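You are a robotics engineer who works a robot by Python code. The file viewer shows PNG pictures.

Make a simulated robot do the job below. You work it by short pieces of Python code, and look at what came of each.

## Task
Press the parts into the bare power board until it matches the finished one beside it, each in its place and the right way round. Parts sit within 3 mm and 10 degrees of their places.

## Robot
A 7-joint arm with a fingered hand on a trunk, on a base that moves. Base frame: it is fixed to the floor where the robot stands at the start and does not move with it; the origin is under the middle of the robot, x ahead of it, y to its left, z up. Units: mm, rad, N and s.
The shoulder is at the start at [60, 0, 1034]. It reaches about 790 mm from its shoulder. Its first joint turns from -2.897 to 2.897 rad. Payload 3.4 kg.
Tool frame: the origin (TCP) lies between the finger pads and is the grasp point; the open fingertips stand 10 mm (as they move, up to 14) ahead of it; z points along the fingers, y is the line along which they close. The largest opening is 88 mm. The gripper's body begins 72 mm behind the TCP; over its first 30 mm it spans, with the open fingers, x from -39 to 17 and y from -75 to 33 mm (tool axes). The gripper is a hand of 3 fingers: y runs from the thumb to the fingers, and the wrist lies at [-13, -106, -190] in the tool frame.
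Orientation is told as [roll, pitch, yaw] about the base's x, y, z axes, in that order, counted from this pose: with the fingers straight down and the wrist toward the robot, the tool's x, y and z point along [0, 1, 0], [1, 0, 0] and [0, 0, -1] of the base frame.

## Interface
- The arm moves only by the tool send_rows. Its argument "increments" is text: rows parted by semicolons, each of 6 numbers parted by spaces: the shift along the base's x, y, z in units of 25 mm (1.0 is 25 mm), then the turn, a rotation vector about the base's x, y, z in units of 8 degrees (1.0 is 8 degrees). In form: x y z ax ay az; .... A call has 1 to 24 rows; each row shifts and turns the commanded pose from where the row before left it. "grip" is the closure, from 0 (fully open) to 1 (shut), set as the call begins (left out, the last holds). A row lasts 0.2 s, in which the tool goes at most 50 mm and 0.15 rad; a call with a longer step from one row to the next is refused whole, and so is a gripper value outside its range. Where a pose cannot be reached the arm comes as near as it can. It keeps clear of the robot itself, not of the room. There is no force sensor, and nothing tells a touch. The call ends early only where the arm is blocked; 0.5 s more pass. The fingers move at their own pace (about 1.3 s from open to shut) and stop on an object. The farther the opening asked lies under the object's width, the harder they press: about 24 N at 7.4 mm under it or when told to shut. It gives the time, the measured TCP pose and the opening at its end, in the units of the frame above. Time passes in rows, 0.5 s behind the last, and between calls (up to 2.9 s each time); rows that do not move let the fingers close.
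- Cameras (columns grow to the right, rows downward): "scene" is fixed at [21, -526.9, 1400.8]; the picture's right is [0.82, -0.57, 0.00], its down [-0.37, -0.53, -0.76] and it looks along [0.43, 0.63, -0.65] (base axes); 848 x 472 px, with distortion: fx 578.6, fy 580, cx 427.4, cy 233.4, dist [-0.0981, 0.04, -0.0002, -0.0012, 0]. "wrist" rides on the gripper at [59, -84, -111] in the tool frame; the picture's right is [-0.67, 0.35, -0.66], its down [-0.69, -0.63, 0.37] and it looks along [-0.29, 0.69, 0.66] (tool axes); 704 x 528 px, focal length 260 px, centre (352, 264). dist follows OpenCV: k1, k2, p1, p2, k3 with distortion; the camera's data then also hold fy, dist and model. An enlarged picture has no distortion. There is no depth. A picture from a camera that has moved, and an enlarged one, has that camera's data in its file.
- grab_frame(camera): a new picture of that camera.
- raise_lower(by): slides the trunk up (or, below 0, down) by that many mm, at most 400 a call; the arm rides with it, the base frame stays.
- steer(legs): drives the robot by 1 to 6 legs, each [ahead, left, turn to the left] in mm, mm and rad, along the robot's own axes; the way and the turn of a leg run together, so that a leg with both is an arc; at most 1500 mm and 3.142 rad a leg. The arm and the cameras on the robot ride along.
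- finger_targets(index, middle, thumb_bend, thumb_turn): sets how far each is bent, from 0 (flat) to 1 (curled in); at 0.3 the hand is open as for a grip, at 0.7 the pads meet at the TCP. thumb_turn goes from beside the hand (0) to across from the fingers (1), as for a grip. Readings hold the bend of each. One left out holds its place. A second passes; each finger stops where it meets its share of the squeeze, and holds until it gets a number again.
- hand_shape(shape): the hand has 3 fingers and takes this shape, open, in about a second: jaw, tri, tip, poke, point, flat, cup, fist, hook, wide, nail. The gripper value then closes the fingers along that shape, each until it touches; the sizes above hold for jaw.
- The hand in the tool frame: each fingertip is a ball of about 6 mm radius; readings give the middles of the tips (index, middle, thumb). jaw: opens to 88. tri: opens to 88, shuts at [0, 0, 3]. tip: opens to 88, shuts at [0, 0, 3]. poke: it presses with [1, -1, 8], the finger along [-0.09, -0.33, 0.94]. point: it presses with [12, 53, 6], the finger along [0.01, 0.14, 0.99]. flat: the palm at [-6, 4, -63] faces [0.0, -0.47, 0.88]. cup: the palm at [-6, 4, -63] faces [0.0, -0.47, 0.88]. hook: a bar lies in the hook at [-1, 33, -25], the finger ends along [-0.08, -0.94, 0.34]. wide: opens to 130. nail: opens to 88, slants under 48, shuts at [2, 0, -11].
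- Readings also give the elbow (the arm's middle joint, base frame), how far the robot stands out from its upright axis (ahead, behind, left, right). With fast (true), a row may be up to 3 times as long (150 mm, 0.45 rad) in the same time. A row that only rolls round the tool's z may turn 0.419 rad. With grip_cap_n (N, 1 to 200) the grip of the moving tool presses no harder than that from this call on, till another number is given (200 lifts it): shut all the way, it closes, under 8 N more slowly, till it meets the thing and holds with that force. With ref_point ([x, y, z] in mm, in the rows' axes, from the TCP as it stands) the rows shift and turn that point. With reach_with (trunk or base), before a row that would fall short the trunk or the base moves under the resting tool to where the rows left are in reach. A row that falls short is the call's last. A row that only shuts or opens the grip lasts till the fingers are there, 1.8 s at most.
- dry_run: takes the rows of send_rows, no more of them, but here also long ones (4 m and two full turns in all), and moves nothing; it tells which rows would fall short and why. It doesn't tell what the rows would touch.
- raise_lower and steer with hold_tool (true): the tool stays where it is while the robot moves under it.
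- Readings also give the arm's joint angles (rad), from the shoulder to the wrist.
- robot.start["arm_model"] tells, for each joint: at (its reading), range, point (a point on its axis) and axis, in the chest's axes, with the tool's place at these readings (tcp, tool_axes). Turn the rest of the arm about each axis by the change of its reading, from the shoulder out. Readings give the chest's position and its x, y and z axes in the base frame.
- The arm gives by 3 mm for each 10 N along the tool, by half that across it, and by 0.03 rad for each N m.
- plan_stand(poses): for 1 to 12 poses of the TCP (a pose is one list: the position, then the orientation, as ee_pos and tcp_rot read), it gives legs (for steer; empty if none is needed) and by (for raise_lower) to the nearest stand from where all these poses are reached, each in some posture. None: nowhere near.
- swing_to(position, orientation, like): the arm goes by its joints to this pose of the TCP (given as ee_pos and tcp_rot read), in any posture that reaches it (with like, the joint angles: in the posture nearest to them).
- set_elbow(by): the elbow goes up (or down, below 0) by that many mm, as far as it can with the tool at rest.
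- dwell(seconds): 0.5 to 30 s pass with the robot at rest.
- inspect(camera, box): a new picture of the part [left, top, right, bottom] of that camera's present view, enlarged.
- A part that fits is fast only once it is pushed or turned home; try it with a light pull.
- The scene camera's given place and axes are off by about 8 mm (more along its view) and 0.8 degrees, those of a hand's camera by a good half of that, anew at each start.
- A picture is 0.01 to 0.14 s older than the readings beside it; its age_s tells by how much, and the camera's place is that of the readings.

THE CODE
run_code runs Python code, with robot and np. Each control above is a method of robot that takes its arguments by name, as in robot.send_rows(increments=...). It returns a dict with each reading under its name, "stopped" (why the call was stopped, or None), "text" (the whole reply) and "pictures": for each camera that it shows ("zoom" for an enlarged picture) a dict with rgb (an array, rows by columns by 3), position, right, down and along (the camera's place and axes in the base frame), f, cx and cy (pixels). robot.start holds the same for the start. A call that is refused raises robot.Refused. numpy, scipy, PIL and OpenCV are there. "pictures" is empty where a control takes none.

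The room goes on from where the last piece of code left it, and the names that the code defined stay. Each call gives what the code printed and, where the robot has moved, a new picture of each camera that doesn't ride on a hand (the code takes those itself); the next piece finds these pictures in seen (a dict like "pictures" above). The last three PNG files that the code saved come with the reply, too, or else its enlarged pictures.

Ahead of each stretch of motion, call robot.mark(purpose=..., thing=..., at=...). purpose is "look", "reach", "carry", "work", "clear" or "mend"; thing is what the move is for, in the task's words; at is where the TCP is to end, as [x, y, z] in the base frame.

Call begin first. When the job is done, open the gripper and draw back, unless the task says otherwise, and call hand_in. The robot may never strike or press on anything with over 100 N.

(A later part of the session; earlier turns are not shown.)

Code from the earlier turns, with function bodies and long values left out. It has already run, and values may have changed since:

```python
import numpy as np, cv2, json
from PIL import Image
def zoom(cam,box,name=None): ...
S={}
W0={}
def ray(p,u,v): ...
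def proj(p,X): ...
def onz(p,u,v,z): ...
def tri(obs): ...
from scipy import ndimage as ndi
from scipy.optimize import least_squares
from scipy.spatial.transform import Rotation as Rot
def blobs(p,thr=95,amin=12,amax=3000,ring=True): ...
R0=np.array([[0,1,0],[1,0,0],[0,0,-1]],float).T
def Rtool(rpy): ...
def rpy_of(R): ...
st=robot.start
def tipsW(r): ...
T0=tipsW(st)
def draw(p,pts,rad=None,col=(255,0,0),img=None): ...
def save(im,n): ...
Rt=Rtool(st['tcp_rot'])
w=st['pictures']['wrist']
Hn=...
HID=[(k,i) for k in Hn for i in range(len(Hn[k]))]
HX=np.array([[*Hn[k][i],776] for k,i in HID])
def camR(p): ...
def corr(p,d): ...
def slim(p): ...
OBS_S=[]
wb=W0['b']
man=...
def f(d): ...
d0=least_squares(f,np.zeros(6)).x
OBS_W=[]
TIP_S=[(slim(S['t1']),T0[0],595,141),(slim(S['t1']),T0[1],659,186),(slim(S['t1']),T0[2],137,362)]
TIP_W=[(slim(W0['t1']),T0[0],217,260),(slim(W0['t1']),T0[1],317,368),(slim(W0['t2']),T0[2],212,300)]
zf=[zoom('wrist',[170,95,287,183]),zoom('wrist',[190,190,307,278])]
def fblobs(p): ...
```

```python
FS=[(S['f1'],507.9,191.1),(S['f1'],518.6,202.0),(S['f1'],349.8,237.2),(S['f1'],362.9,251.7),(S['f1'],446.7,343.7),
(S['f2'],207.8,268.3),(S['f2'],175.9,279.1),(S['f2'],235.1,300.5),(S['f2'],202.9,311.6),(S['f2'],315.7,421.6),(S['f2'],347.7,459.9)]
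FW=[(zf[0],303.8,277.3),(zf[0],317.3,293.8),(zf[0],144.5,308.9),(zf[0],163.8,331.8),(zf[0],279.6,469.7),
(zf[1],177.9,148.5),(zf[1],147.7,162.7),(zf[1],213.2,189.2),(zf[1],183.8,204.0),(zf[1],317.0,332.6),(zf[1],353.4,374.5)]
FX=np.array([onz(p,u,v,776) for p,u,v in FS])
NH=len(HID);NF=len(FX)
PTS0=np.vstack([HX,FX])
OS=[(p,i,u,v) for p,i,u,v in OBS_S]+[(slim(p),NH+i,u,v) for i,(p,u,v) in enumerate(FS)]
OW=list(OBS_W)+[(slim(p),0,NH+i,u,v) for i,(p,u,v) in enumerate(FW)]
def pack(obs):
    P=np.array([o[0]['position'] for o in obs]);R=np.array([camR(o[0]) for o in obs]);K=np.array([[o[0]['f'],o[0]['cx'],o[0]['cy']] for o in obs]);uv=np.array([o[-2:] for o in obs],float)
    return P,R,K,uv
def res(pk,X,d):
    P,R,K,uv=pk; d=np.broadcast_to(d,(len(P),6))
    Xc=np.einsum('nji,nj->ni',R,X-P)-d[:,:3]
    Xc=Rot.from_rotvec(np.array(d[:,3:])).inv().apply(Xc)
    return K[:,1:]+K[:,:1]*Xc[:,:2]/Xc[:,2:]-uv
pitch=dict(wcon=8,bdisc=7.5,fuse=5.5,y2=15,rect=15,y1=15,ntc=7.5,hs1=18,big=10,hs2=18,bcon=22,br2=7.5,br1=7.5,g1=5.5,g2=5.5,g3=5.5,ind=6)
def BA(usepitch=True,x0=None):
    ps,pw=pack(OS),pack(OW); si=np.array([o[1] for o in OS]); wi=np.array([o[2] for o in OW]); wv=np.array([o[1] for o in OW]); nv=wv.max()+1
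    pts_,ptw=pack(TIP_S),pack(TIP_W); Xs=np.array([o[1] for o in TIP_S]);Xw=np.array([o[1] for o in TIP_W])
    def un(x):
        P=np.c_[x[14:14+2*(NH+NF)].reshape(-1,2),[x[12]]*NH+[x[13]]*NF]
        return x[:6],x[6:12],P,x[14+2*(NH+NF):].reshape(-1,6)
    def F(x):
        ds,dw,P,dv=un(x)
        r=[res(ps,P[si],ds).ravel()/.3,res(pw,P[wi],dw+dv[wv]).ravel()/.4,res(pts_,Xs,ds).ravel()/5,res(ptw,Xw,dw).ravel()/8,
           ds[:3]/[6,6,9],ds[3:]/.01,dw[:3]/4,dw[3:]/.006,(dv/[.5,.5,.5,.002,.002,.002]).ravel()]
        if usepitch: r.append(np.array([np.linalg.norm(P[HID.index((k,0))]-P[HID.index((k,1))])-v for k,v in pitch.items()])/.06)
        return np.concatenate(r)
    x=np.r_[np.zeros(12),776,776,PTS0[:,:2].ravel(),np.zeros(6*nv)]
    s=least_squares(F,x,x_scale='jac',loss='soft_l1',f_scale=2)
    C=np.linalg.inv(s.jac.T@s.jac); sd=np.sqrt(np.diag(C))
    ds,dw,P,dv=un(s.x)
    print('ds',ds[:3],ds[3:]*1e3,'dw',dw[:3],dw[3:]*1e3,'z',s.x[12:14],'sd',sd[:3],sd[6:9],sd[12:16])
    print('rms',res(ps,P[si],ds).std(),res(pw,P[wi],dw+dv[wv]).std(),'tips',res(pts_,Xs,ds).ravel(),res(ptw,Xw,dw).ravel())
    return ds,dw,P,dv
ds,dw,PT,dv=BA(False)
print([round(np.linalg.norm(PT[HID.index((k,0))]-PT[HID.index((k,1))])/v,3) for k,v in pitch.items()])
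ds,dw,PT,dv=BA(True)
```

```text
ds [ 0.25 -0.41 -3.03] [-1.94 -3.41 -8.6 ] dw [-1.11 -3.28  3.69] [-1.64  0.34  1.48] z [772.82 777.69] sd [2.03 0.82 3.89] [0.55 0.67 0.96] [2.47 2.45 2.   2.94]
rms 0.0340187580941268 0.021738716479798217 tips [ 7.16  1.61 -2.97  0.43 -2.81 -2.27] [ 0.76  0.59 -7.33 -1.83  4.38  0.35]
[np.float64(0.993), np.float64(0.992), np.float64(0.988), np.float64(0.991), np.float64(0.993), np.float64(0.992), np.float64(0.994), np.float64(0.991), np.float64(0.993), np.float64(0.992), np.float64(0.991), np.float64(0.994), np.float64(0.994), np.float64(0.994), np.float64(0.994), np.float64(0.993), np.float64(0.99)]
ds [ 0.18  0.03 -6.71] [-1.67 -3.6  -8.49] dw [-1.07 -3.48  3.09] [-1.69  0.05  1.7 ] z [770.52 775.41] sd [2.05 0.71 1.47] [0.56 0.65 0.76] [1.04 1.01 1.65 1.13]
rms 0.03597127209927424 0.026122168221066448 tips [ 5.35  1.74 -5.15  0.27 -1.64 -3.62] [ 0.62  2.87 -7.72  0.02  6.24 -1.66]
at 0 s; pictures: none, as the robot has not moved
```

```python
ZB,ZF=PT[0,2],PT[-1,2]
def cs(p): return corr(p,ds)
def cw(p): return corr(p,dw)
def Hh(k): return np.array([PT[HID.index((k,i))] for i in range(len(Hn[k]))])
angs=[np.arctan2(*(Hh(k)[0]-Hh(k)[1])[[1,0]]) for k in('y2','rect','y1','hs1','hs2','bcon')]
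TH=np.mean(angs)-np.pi/2; print(np.degrees(angs),np.degrees(TH))
def Rz(a): return Rot.from_euler('z',a).as_matrix()
RB=Rz(TH)
cb=[onz(cs(S['b1']),30,182,ZB),onz(cs(S['b1']),515,45,ZB),onz(cs(S['b2']),788,240,ZB),onz(cs(S['b2']),240,423,ZB)]
OB=np.mean(cb,0);print('OB',OB,(np.array(cb)-OB)@RB)
cf=[onz(cs(S['d1']),31,213,ZB),onz(cs(S['d1']),581,24,ZB),onz(cs(S['d3']),805,198,ZB),onz(cs(S['d3']),188,469,ZB)]
OF=np.mean(cf,0);print('OF',OF,(np.array(cf)-OF)@RB)
for k in Hn: print(k,np.round((Hh(k)-OB)@RB,2)[:,:2].tolist(),Hh(k).mean(0))
def ortho(pics,O,R,xr,yr,z,s=4):
    xs=np.arange(xr[0],xr[1],1/s);ys=np.arange(yr[1],yr[0],-1/s)
    X,Y=np.meshgrid(xs,ys);P=np.stack([X,Y,0*X],-1).reshape(-1,3)@R.T+[O[0],O[1],z]
    out=np.zeros(X.shape+(3,),np.uint8)
    for p in pics:
        uv=proj(p,P).reshape(X.shape+(2,)).astype(np.float32)
        im=cv2.remap(p['rgb'],uv[...,0],uv[...,1],cv2.INTER_CUBIC)
        h,w=p['rgb'].shape[:2];m=(uv[...,0]>1)&(uv[...,0]<w-2)&(uv[...,1]>1)&(uv[...,1]<h-2)&(((P-p['position'])@p['along']).reshape(X.shape)>0)
        out[m]=im[m]
    return out
a=ortho([cs(S['b1']),cs(S['b2'])],OB,RB,(-90,90),(-115,115),ZB)
b=ortho([cs(S[k]) for k in('d1','d2','d3')],OF,RB,(-90,90),(-115,115),ZB)
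save(np.hstack([a,b]),'a.png')
S['all']=zoom('scene',[320,160,690,450])
W0['all']=cw(zoom('wrist',[0,60,400,360]))
a=ortho([cs(S['all'])],np.array([0,0]),np.eye(3),(230,730),(-320,260),ZF,s=1.6)
b=ortho([W0['all']],np.array([0,0]),np.eye(3),(230,730),(-320,260),ZF,s=1.6)
save(np.hstack([a,b]),'b.png')
```

```text
[81.19 81.23 81.16 81.2  81.21 81.22] -8.798393701771369
OB [374.7   84.29 770.52] [[ -76.96  107.44    0.  ]
 [  77.74  107.79    0.  ]
 [  76.55 -108.14    0.  ]
 [ -77.32 -107.09    0.  ]]
OF [ 339.43 -144.88  770.52] [[ -77.03  107.62    0.  ]
 [  77.38  107.29    0.  ]
 [  77.18 -107.4     0.  ]
 [ -77.53 -107.51    0.  ]]
wcon [[56.22, 92.52], [56.22, 84.51]] [443.8  163.17 770.52]
bdisc [[22.97, 89.45], [15.47, 89.43]] [407.37 169.74 770.52]
choke [[-12.78, 93.38], [-22.76, 93.4], [-12.77, 79.39], [-22.76, 79.42]] [370.36 172.39 770.52]
fuse [[57.22, 53.26], [57.21, 47.77]] [438.97 125.46 770.52]
y2 [[21.22, 58.97], [21.21, 43.97]] [403.54 131.91 770.52]
rect [[-56.75, 94.85], [-56.74, 79.85]] [331.98 179.29 770.52]
y1 [[-14.76, 54.93], [-14.77, 39.93]] [367.36 133.42 770.52]
ntc [[58.22, 16.28], [58.22, 8.78]] [434.15  87.77 770.52]
hs1 [[16.22, 17.48], [16.22, -0.51]] [392.03  90.19 770.52]
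big [[-46.75, 45.38], [-56.75, 45.37]] [330.5  137.05 770.52]
relay [[59.22, -29.44], [49.22, -29.46], [54.22, -42.44]] [423.12  42.62 770.52]
trafo [[-23.76, 5.43], [-45.75, 10.4], [-23.76, -6.57], [-45.75, -11.59]] [340.26  89.03 770.52]
hs2 [[14.23, -30.49], [14.23, -48.49]] [382.73  43.09 770.52]
bcon [[57.22, -71.42], [57.23, -93.41]] [418.65  -5.9  770.52]
br2 [[-19.76, -41.77], [-19.76, -49.27]] [348.21  42.33 770.52]
br1 [[-54.74, -41.8], [-54.74, -49.31]] [313.64  47.64 770.52]
g3 [[22.24, -82.7], [22.24, -88.2]] [383.61  -3.55 770.52]
g2 [[-5.75, -82.73], [-5.75, -88.23]] [355.94   0.7  770.52]
g1 [[-33.74, -82.75], [-33.74, -88.26]] [328.28   4.95 770.52]
ind [[-60.72, -82.53], [-60.72, -88.52]] [301.61   9.06 770.52]
at 0 s; pictures: a.png, b.png
```

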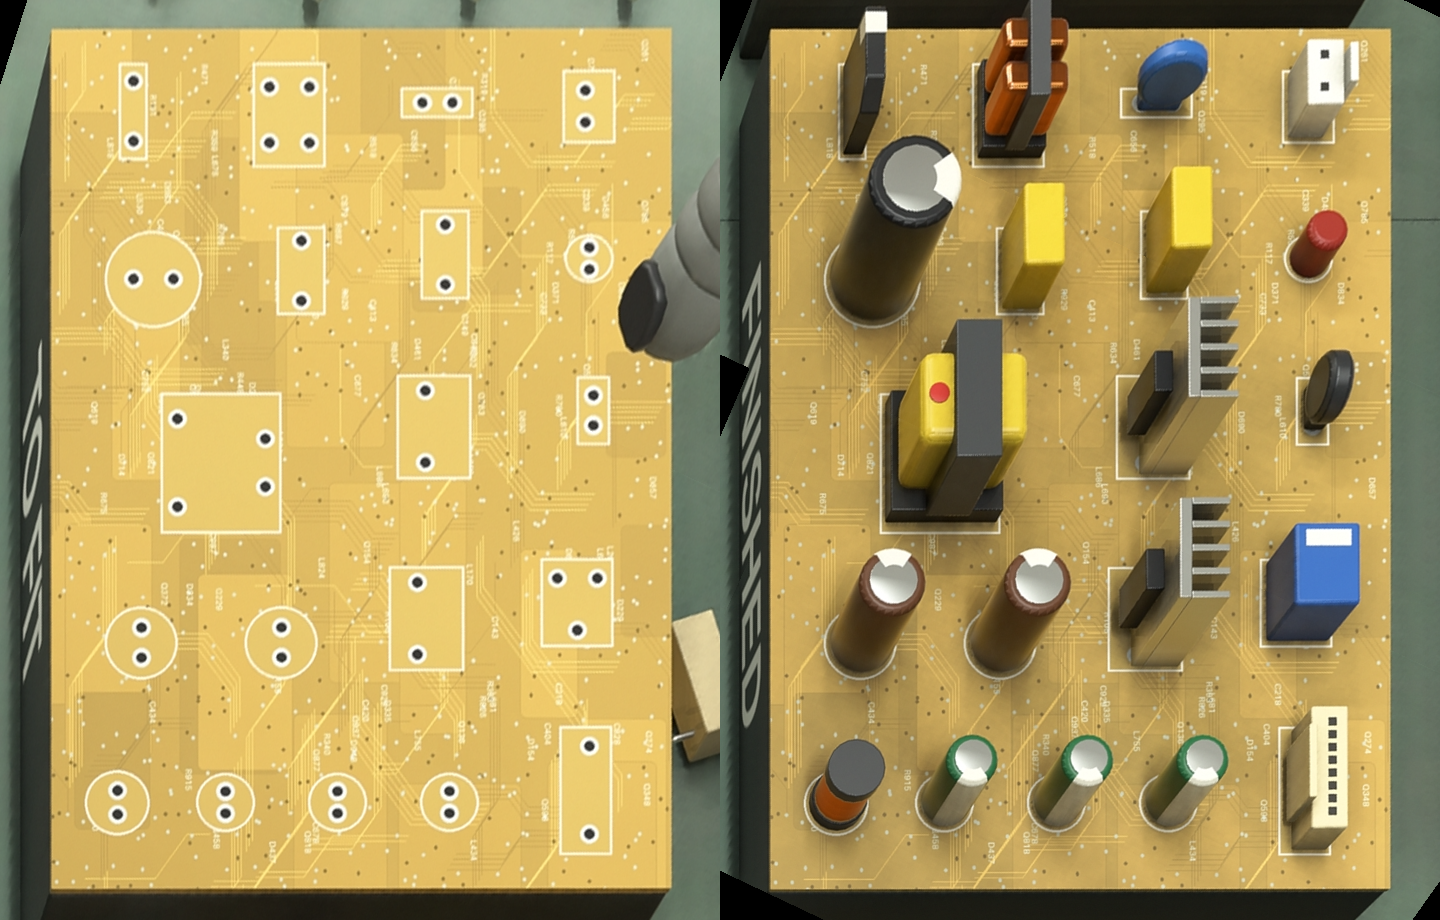

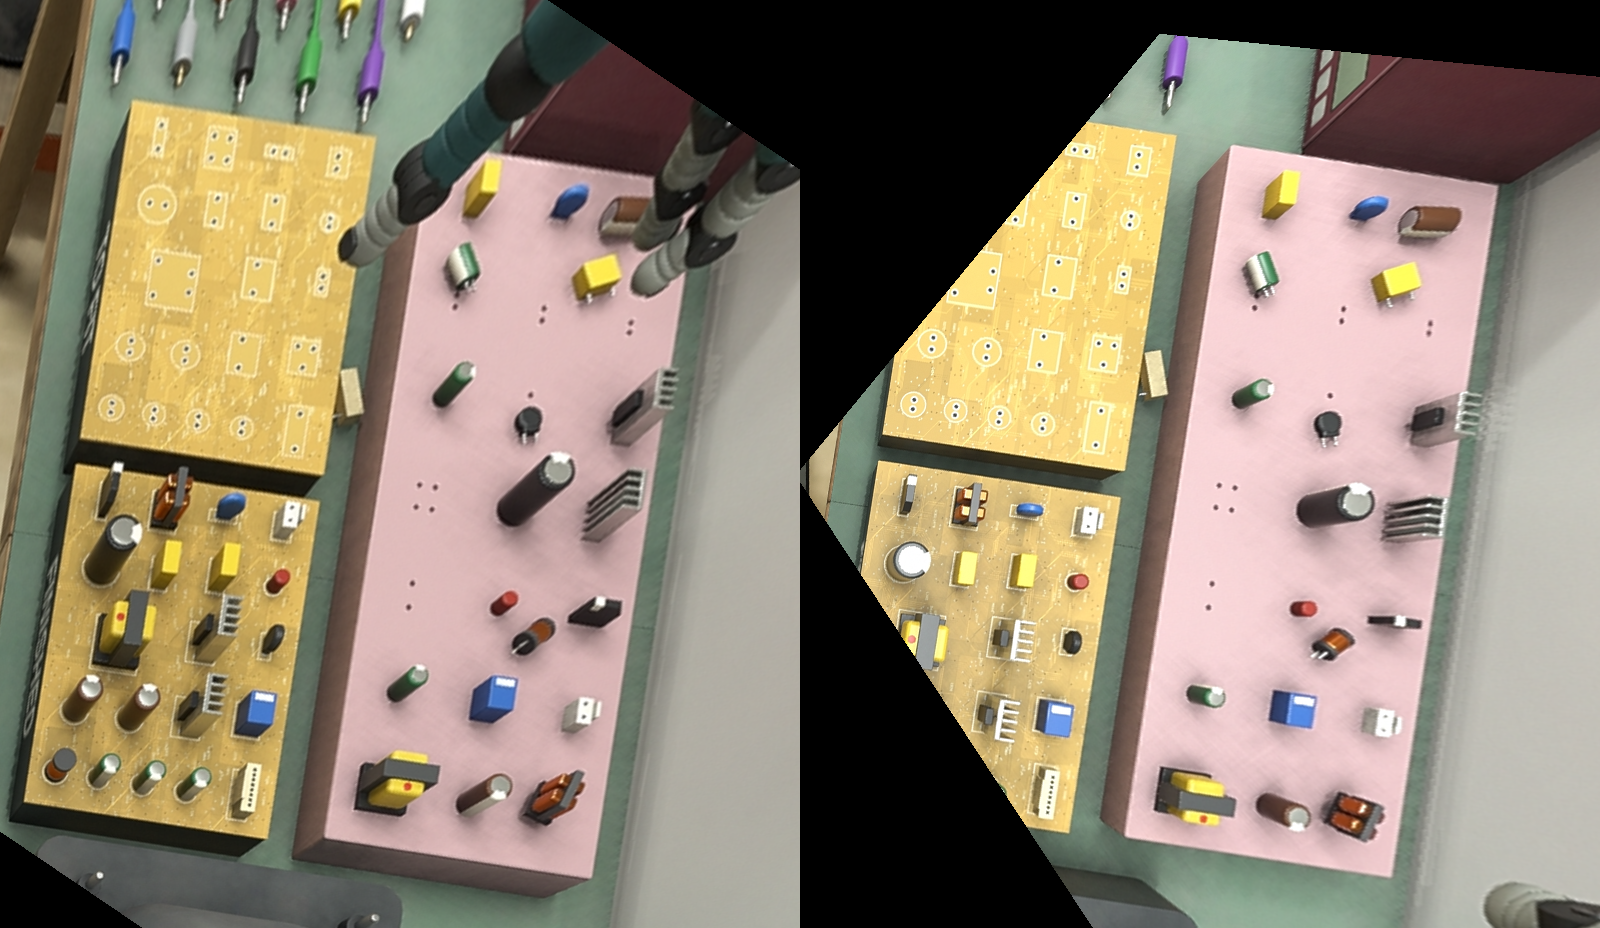

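```python
def toB(X): return (np.asarray(X,float)-[OB[0],OB[1],0])@RB
def frB(U): return np.asarray(U,float)@RB.T+[OB[0],OB[1],0]
a=ortho([cs(S['b1']),cs(S['b2'])],OB,RB,(-75,75),(-105,105),ZB)
b=ortho([cs(S[k]) for k in('d1','d2','d3')],OF,RB,(-75,75),(-105,105),ZB)
def hp(x):
    g=x[...,2].astype(np.float32); m=(x[...,0]>150)&(x[...,2]>50); m=ndi.binary_erosion(m,iterations=4)
    return ((g-cv2.GaussianBlur(g,(0,0),4))*m).astype(np.float32)
sh,_=cv2.phaseCorrelate(hp(a),hp(b));print(sh)
OF=OF+RB@np.array([sh[0]/4,-sh[1]/4,0]);print(OF,toB(OF))
S['big']=cs(zoom('scene',[340,0,848,472]));save(S['big']['rgb'],'a.png')
W0['big']=cw(zoom('wrist',[0,0,704,528]));save(W0['big']['rgb'],'b.png')
```

```text
(-0.9046586712761382, 0.3495037903228422)
[ 339.2  -144.93  770.52] [  -0.03 -231.96  770.52]
at 0 s; pictures: a.png, b.png
```

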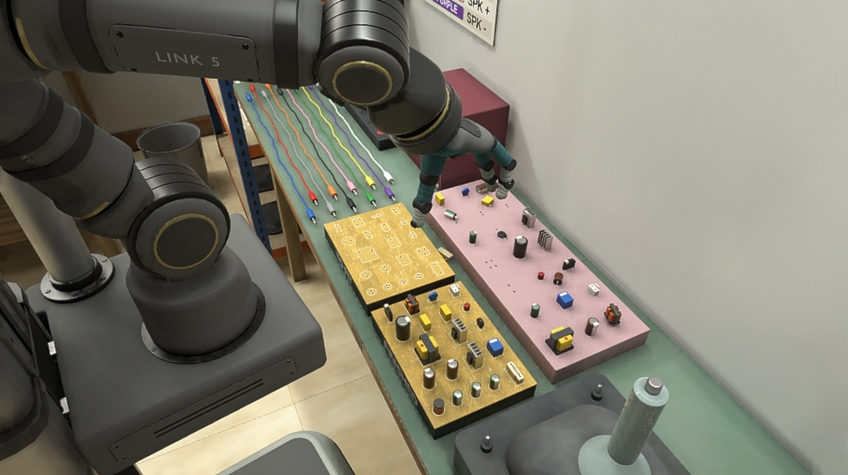

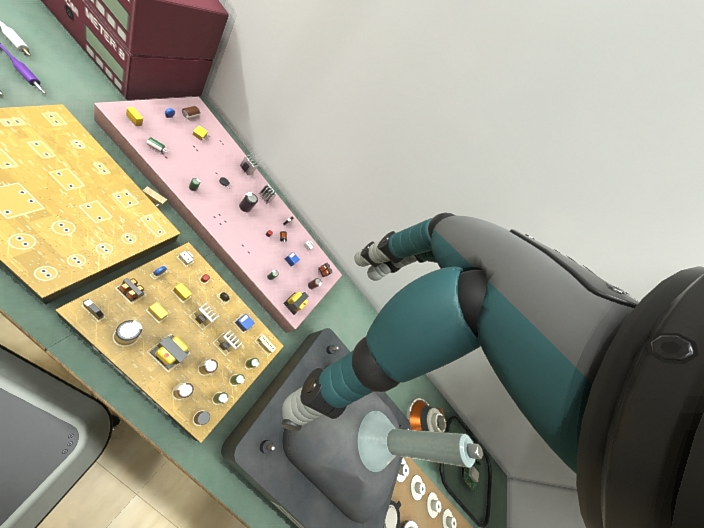

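```python
sb,wb=S['big'],W0['big'];ZT=ZB-25
print('foam',toB(onz(wb,95,103,ZF)),toB(onz(wb,201,97,ZF)),toB(onz(wb,342,274,ZF)),toB(onz(wb,294,331,ZF)),toB(onz(sb,649,327,ZF)),toB(onz(sb,556,370,ZF)))
print('bench back',toB(onz(sb,790,445,ZT)),toB(onz(sb,700,357,ZT)),toB(onz(wb,370,305,ZT)),toB(onz(cs(S['f1']),565,75,ZT)),toB(onz(cs(S['f1']),840,335,ZT)))
X,e=tri([(sb,654,381),(wb,478,451)]);print('col top',toB(X),e)
X,e=tri([(sb,597,385),(wb,336,348)]);print('bolt',toB(X),e)
X,e=tri([(sb,486,437),(wb,270,448)]);print('bolt',toB(X),e)
X,e=tri([(sb,509,105),(wb,229,14)]);print('meter top SE',toB(X),e)
print('meter base',toB(onz(wb,124,99,ZT)),toB(onz(wb,75,32,ZT)))
S['m']=cs(zoom('scene',[380,50,560,200]));save(S['m']['rgb'],'a.png')
W0['m']=cw(zoom('wrist',[20,0,260,130]));save(W0['m']['rgb'],'b.png')
```

```text
foam [111.09 102.89 775.41] [282.86 102.58 775.41] [ 280.67 -332.62  775.41] [ 106.45 -334.49  775.41] [ 280.92 -330.14  775.41] [ 111.14 -333.95  775.41]
bench back [ 329.99 -540.21  745.52] [ 333.49 -389.76  745.52] [ 318.6  -445.2   745.52] [326.11  89.96 745.52] [326.82 -59.82 745.52]
col top [  39.9  -501.81 1012.08] [0.2, 0.2]
bolt [ 118.48 -396.7   818.81] [0.1, 0.1]
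bolt [ -41.96 -396.88  816.62] [0.4, 0.4]
meter top SE [315.13 130.74 911.57] [0.3, 0.3]
meter base [171.34 131.82 745.52] [183.64 251.09 745.52]
at 0 s; pictures: a.png, b.png
```

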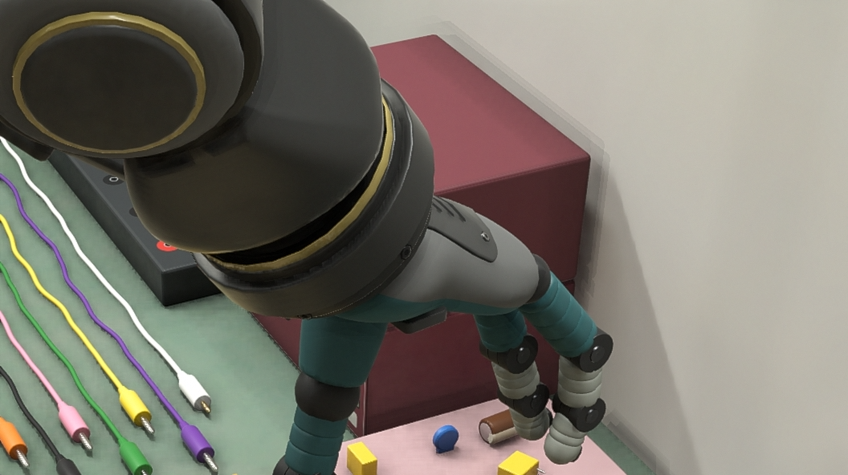

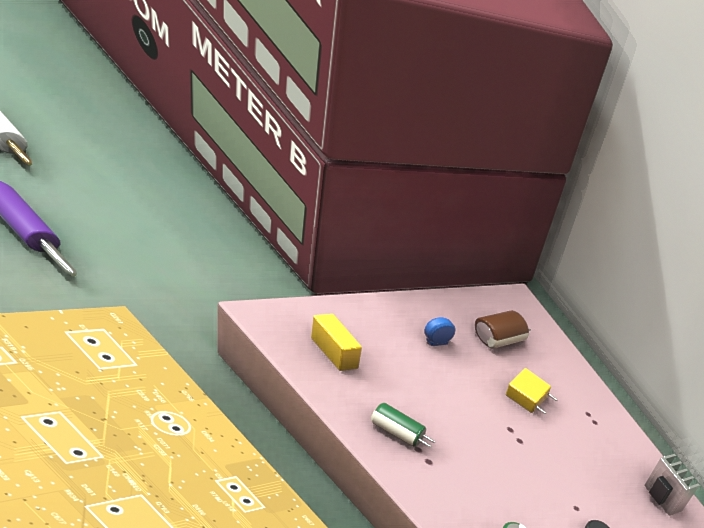

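```python
def scene_px(X):
    p=cs(robot.start['pictures']['scene']);Y=np.asarray(X)-p['position'];x,y=Y@p['right']/(Y@p['along']),Y@p['down']/(Y@p['along'])
    k1,k2,p1,p2,k3=p['dist'];r2=x*x+y*y;m=1+k1*r2+k2*r2*r2
    return p['cx']+p['f']*(x*m+2*p1*x*y+p2*(r2+2*x*x)),p['cy']+p['fy']*(y*m+p1*(r2+2*y*y)+2*p2*x*y)
def szoom(X,w=141):
    u,v=scene_px(X);h=w*472/848
    u=np.clip(u,w/2,848-w/2);v=np.clip(v,h/2,472-h/2)
    return cs(zoom('scene',[round(u-w/2),round(v-h/2),round(u-w/2)+w,round(v-h/2)+round(h)]))
def wzoom(X,wp,w=117):
    u,v=proj(wp,X)[0];h=w*.75
    u=np.clip(u,w/2,704-w/2);v=np.clip(v,h/2,528-h/2)
    return cw(zoom('wrist',[round(u-w/2),round(v-h/2),round(u-w/2)+w,round(v-h/2)+round(h)]))
def crop(p,X,mm=44,n=400):
    # resampled square view around X, as a camera of its own
    u,v=proj(p,X)[0];d=(np.asarray(X)-p['position'])@p['along'];s=n/(mm*p['f']/d)
    M=np.array([[s,0,n/2-s*u],[0,s,n/2-s*v]])
    q=dict(p);q['rgb']=cv2.warpAffine(p['rgb'],M,(n,n),flags=cv2.INTER_CUBIC)
    q['f']=p['f']*s;q.pop('fy',None);q['cx']=s*p['cx']+M[0,2];q['cy']=s*p['cy']+M[1,2];return q
def mont(ims,c):
    ims=list(ims)
    while len(ims)%c: ims.append(np.zeros_like(ims[0]))
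    return np.vstack([np.hstack(ims[i:i+c]) for i in range(0,len(ims),c)])
wp0=cw(robot.start['pictures']['wrist'])
CEN={k:Hh(k).mean(0) for k in Hn}
CEN['relay']=Hh('relay')[2]+RB@[0,6.5,0]
DF=OF-OB
FIN={}
for k in Hn:
    X=CEN[k]+DF+[0,0,10]; FIN[k]=(szoom(X),wzoom(X,wp0))
def pairs(ks,D,cen,mm=48): return mont([crop(p,cen(k),mm)['rgb'] for k in ks for p in D[k]],4)
cf_=lambda k:CEN[k]+DF+[0,0,11]
save(pairs(['wcon','bdisc','choke','fuse','y2','rect'],FIN,cf_,40),'a.png')
save(pairs(['ntc','hs1','big','relay','trafo','bcon'],FIN,cf_,50),'b.png')
save(pairs(['br2','g2','ind','y1'],FIN,cf_,40),'c.png')
```

```text
at 0 s; pictures: a.png, b.png, c.png
```

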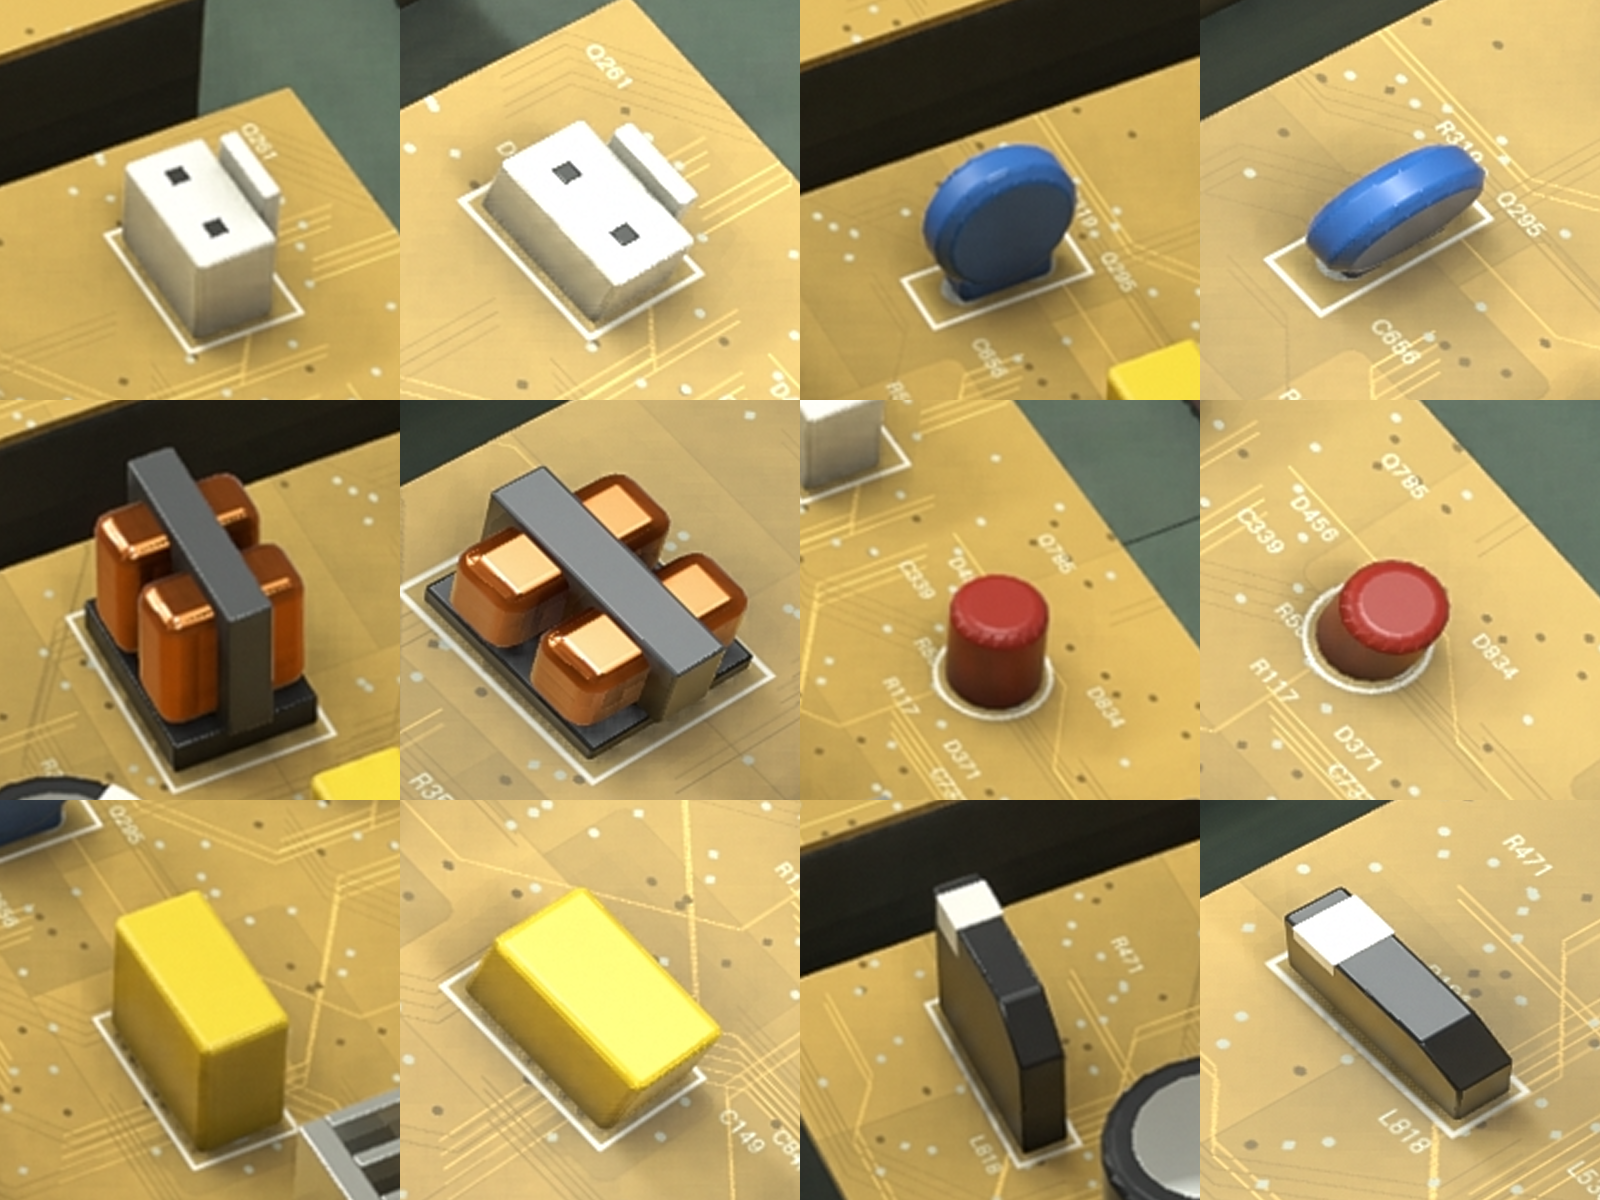

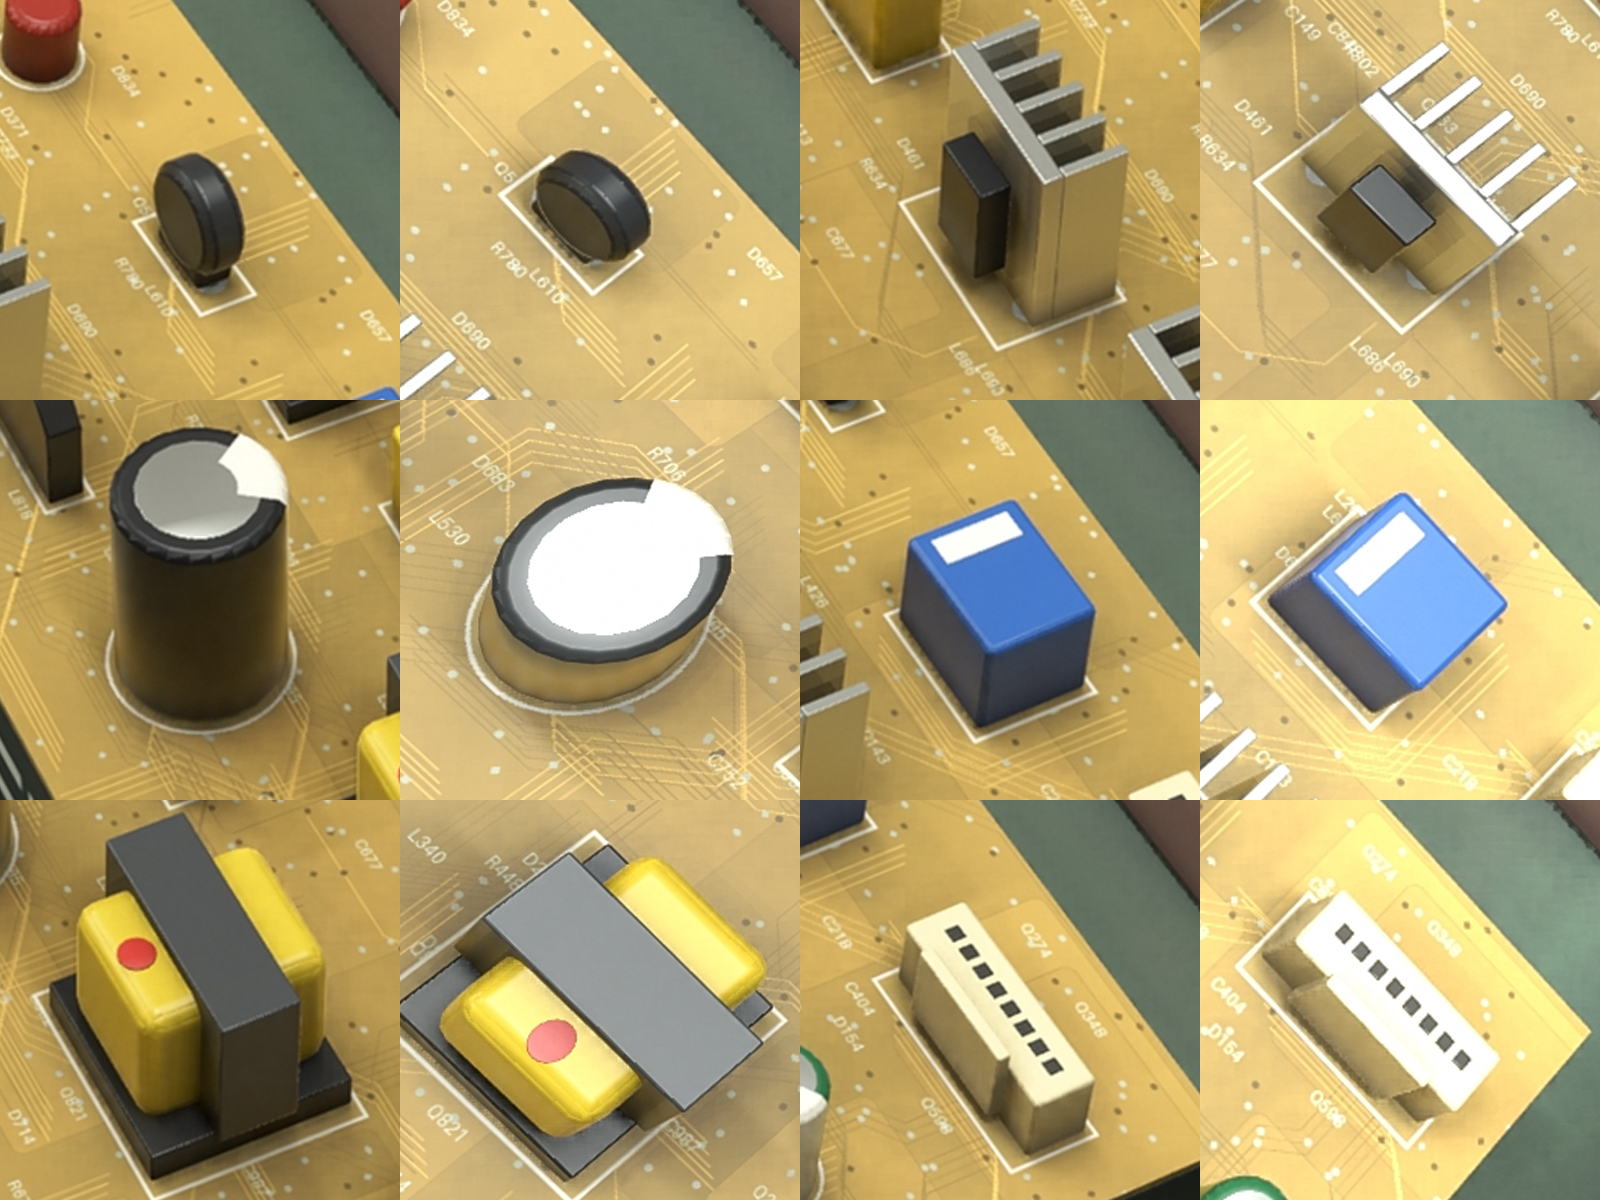

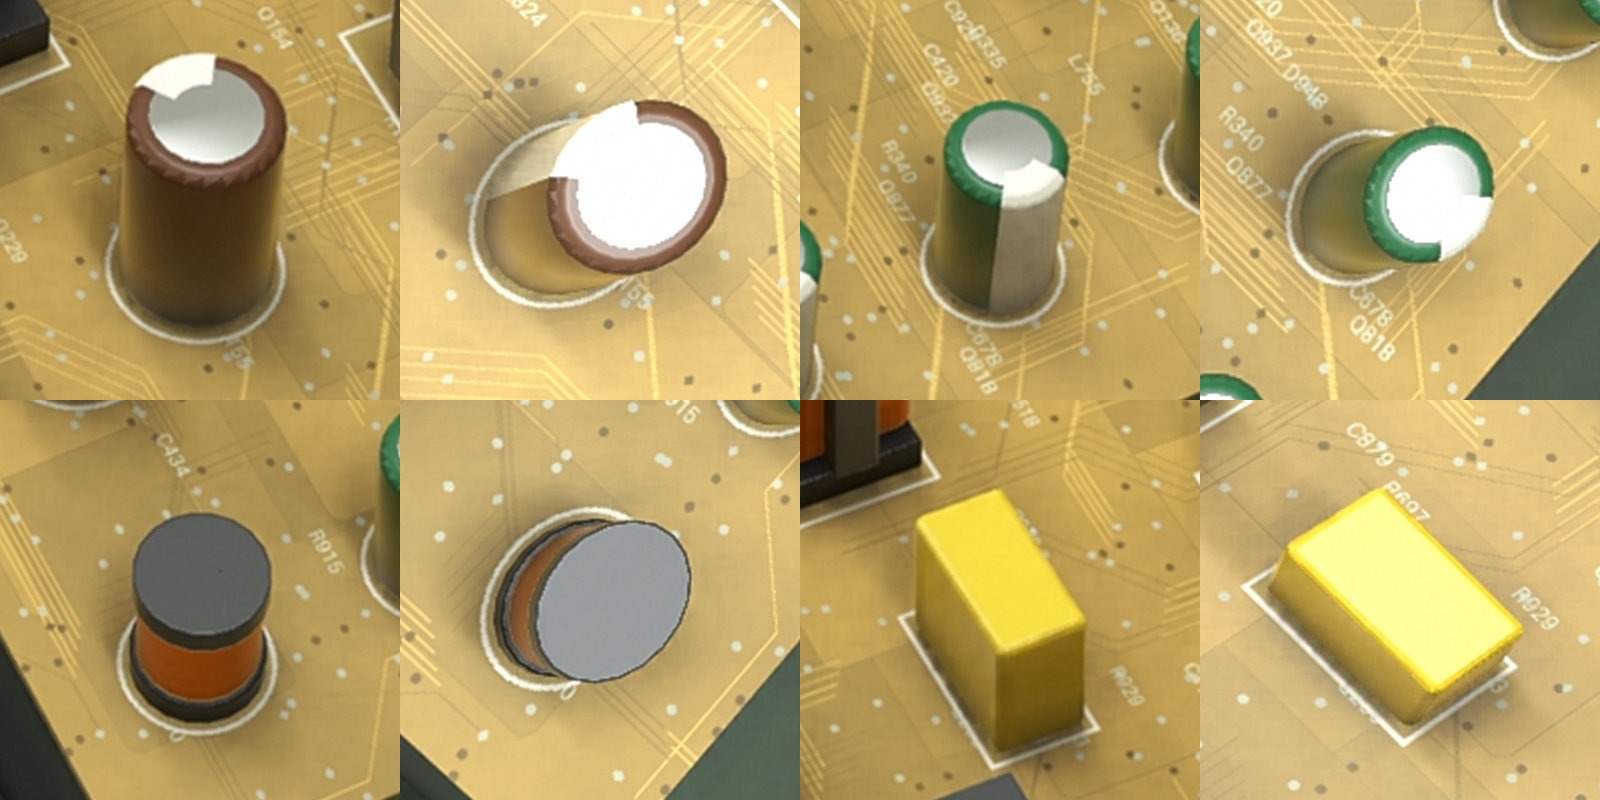

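```python
def kp(k,mm,prs):
    a,b=[crop(p,cf_(k),mm) for p in FIN[k]]
    print(k,[ (np.round((tri([(a,q[0]%400,q[1]%400),(b,q[2]%400,q[3]%400)])[0]-CEN[k]-DF)@RB,1).tolist()) for q in prs])
kp('wcon',40,[(125,162,504,158),(202,139,582,120),(275,240,693,243),(197,267,612,287),(236,130,632,123),(279,189,697,196),(265,195,681,206)])
kp('choke',40,[(128,460,491,495),(170,448,545,466),(270,600,728,648),(227,615,675,680),(175,752,590,753),(318,708,752,657),(140,600,550,650)])
kp('fuse',40,[(999,603,1398,602)])
kp('y2',40,[(116,918,496,942),(198,890,582,887),(288,1020,720,1032),(203,1052,634,1090)])
kp('rect',40,[(935,885,1286,914),(977,874,1339,886),(1000,998,1424,1044),(1042,986,1478,1010),(1023,1070,1456,1093),(1065,1056,1511,1060)])
kp('hs1',50,[(950,47,1361,104),(1045,183,1502,246),(1128,148,1576,184),(1036,19,1443,43),(944,141,1352,184),(975,132,1382,165),(1009,186,1436,223),(978,196,1407,245)])
kp('big',50,[(198,490,613,568)])
kp('relay',50,[(908,538,1311,573),(1015,499,1403,492),(1096,608,1508,604),(986,653,1418,690)])
kp('trafo',50,[(107,841,485,916),(187,812,569,853),(299,1000,763,1042),(219,1033,684,1111),(136,954,552,1041),(153,1162,568,1178),(351,1078,773,1012)])
kp('bcon',50,[(905,922,1296,940),(963,902,1342,893),(1090,1083,1500,1058),(1030,1107,1454,1108),(996,1063,1415,1095),(916,950,1326,984)])
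kp('br2',40,[(206,117,640,186)]);kp('g2',40,[(1007,146,1434,194)]);kp('ind',40,[(202,573,614,601)])
# rough places of the loose parts (base frame) from the top views
def oo(u,v): return np.array([230+u/1.6,260-v/1.6,ZF+6])
LO=dict(ya=oo(478,198),bdisc=oo(563,208),brl=oo(628,220),gl=oo(461,270),yl=oo(595,280),ga=oo(446,395),ntc=oo(527,426),hsa=oo(632,422),big=oo(518,507),hsb=oo(603,520),
 fuse=oo(501,607),rect=oo(590,617),ind=oo(530,640),gb=oo(400,692),relay=oo(489,706),wcon=oo(577,718),trafo=oo(390,790),bra=oo(472,802),choke=oo(546,806),bcon=np.array([470,35,752.]))
for k in('hsa','hsb','big','trafo','bra','choke','ga','gb'): LO[k]=LO[k]+[0,0,6]
LP={k:(szoom(X),wzoom(X,wp0)) for k,X in LO.items()}
save(pairs(['ya','bdisc','brl','gl','yl','ga','ntc','hsa'],LP,lambda k:LO[k],50),'a.png')
save(pairs(['big','hsb','fuse','rect','ind','gb'],LP,lambda k:LO[k],50),'b.png')
save(pairs(['relay','wcon','trafo','bra','choke','bcon'],LP,lambda k:LO[k],50),'c.png')
```

```text
wcon [[-4.1, 8.0, 10.9], [4.4, 7.8, 10.5], [4.0, -8.1, 11.1], [-4.8, -7.9, 10.9], [6.3, 4.4, 14.1], [6.0, -5.0, 14.5], [4.2, -5.1, 14.4]]
choke [[-2.7, 11.3, 21.6], [2.2, 11.6, 21.0], [1.9, -12.3, 22.4], [-3.0, -12.5, 22.6], [-8.0, -11.0, 3.3], [8.2, -10.6, 1.8], [-7.8, -3.3, 17.9]]
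fuse [[-0.1, -0.0, 10.6]]
y2 [[-4.8, 9.4, 16.0], [4.6, 9.6, 15.5], [4.5, -9.6, 15.6], [-4.9, -9.6, 15.4]]
rect [[-2.3, 10.7, 18.3], [2.3, 10.9, 17.6], [-2.4, -6.5, 19.0], [2.4, -5.9, 18.0], [-2.4, -11.0, 12.9], [2.4, -10.7, 12.5]]
hs1 [[-1.7, 11.6, 28.7], [-1.1, -12.0, 28.0], [10.2, -11.8, 28.4], [10.4, 11.6, 27.8], [-5.7, 4.9, 19.9], [-1.6, 4.5, 19.9], [-1.9, -4.9, 20.1], [-6.1, -4.9, 20.3]]
big [[-0.1, 0.0, 31.8]]
relay [[-7.7, 10.2, 15.7], [7.8, 10.1, 15.2], [7.7, -9.1, 15.7], [-8.0, -9.1, 15.6]]
trafo [[-5.2, 16.2, 26.7], [5.6, 16.2, 26.6], [5.3, -16.2, 27.0], [-5.5, -16.3, 26.7], [-9.0, -0.1, 25.1], [-13.7, -14.6, 3.6], [13.3, -15.3, 5.9]]
bcon [[-4.6, 14.9, 11.5], [3.9, 14.7, 10.8], [4.1, -14.7, 10.4], [-4.5, -14.5, 10.4], [-7.2, -9.0, 13.4], [-6.9, 9.0, 14.4]]
br2 [[-0.0, 0.0, 24.6]]
g2 [[-0.0, -0.0, 20.3]]
ind [[0.0, -0.0, 15.8]]
at 0 s; pictures: a.png, b.png, c.png
```

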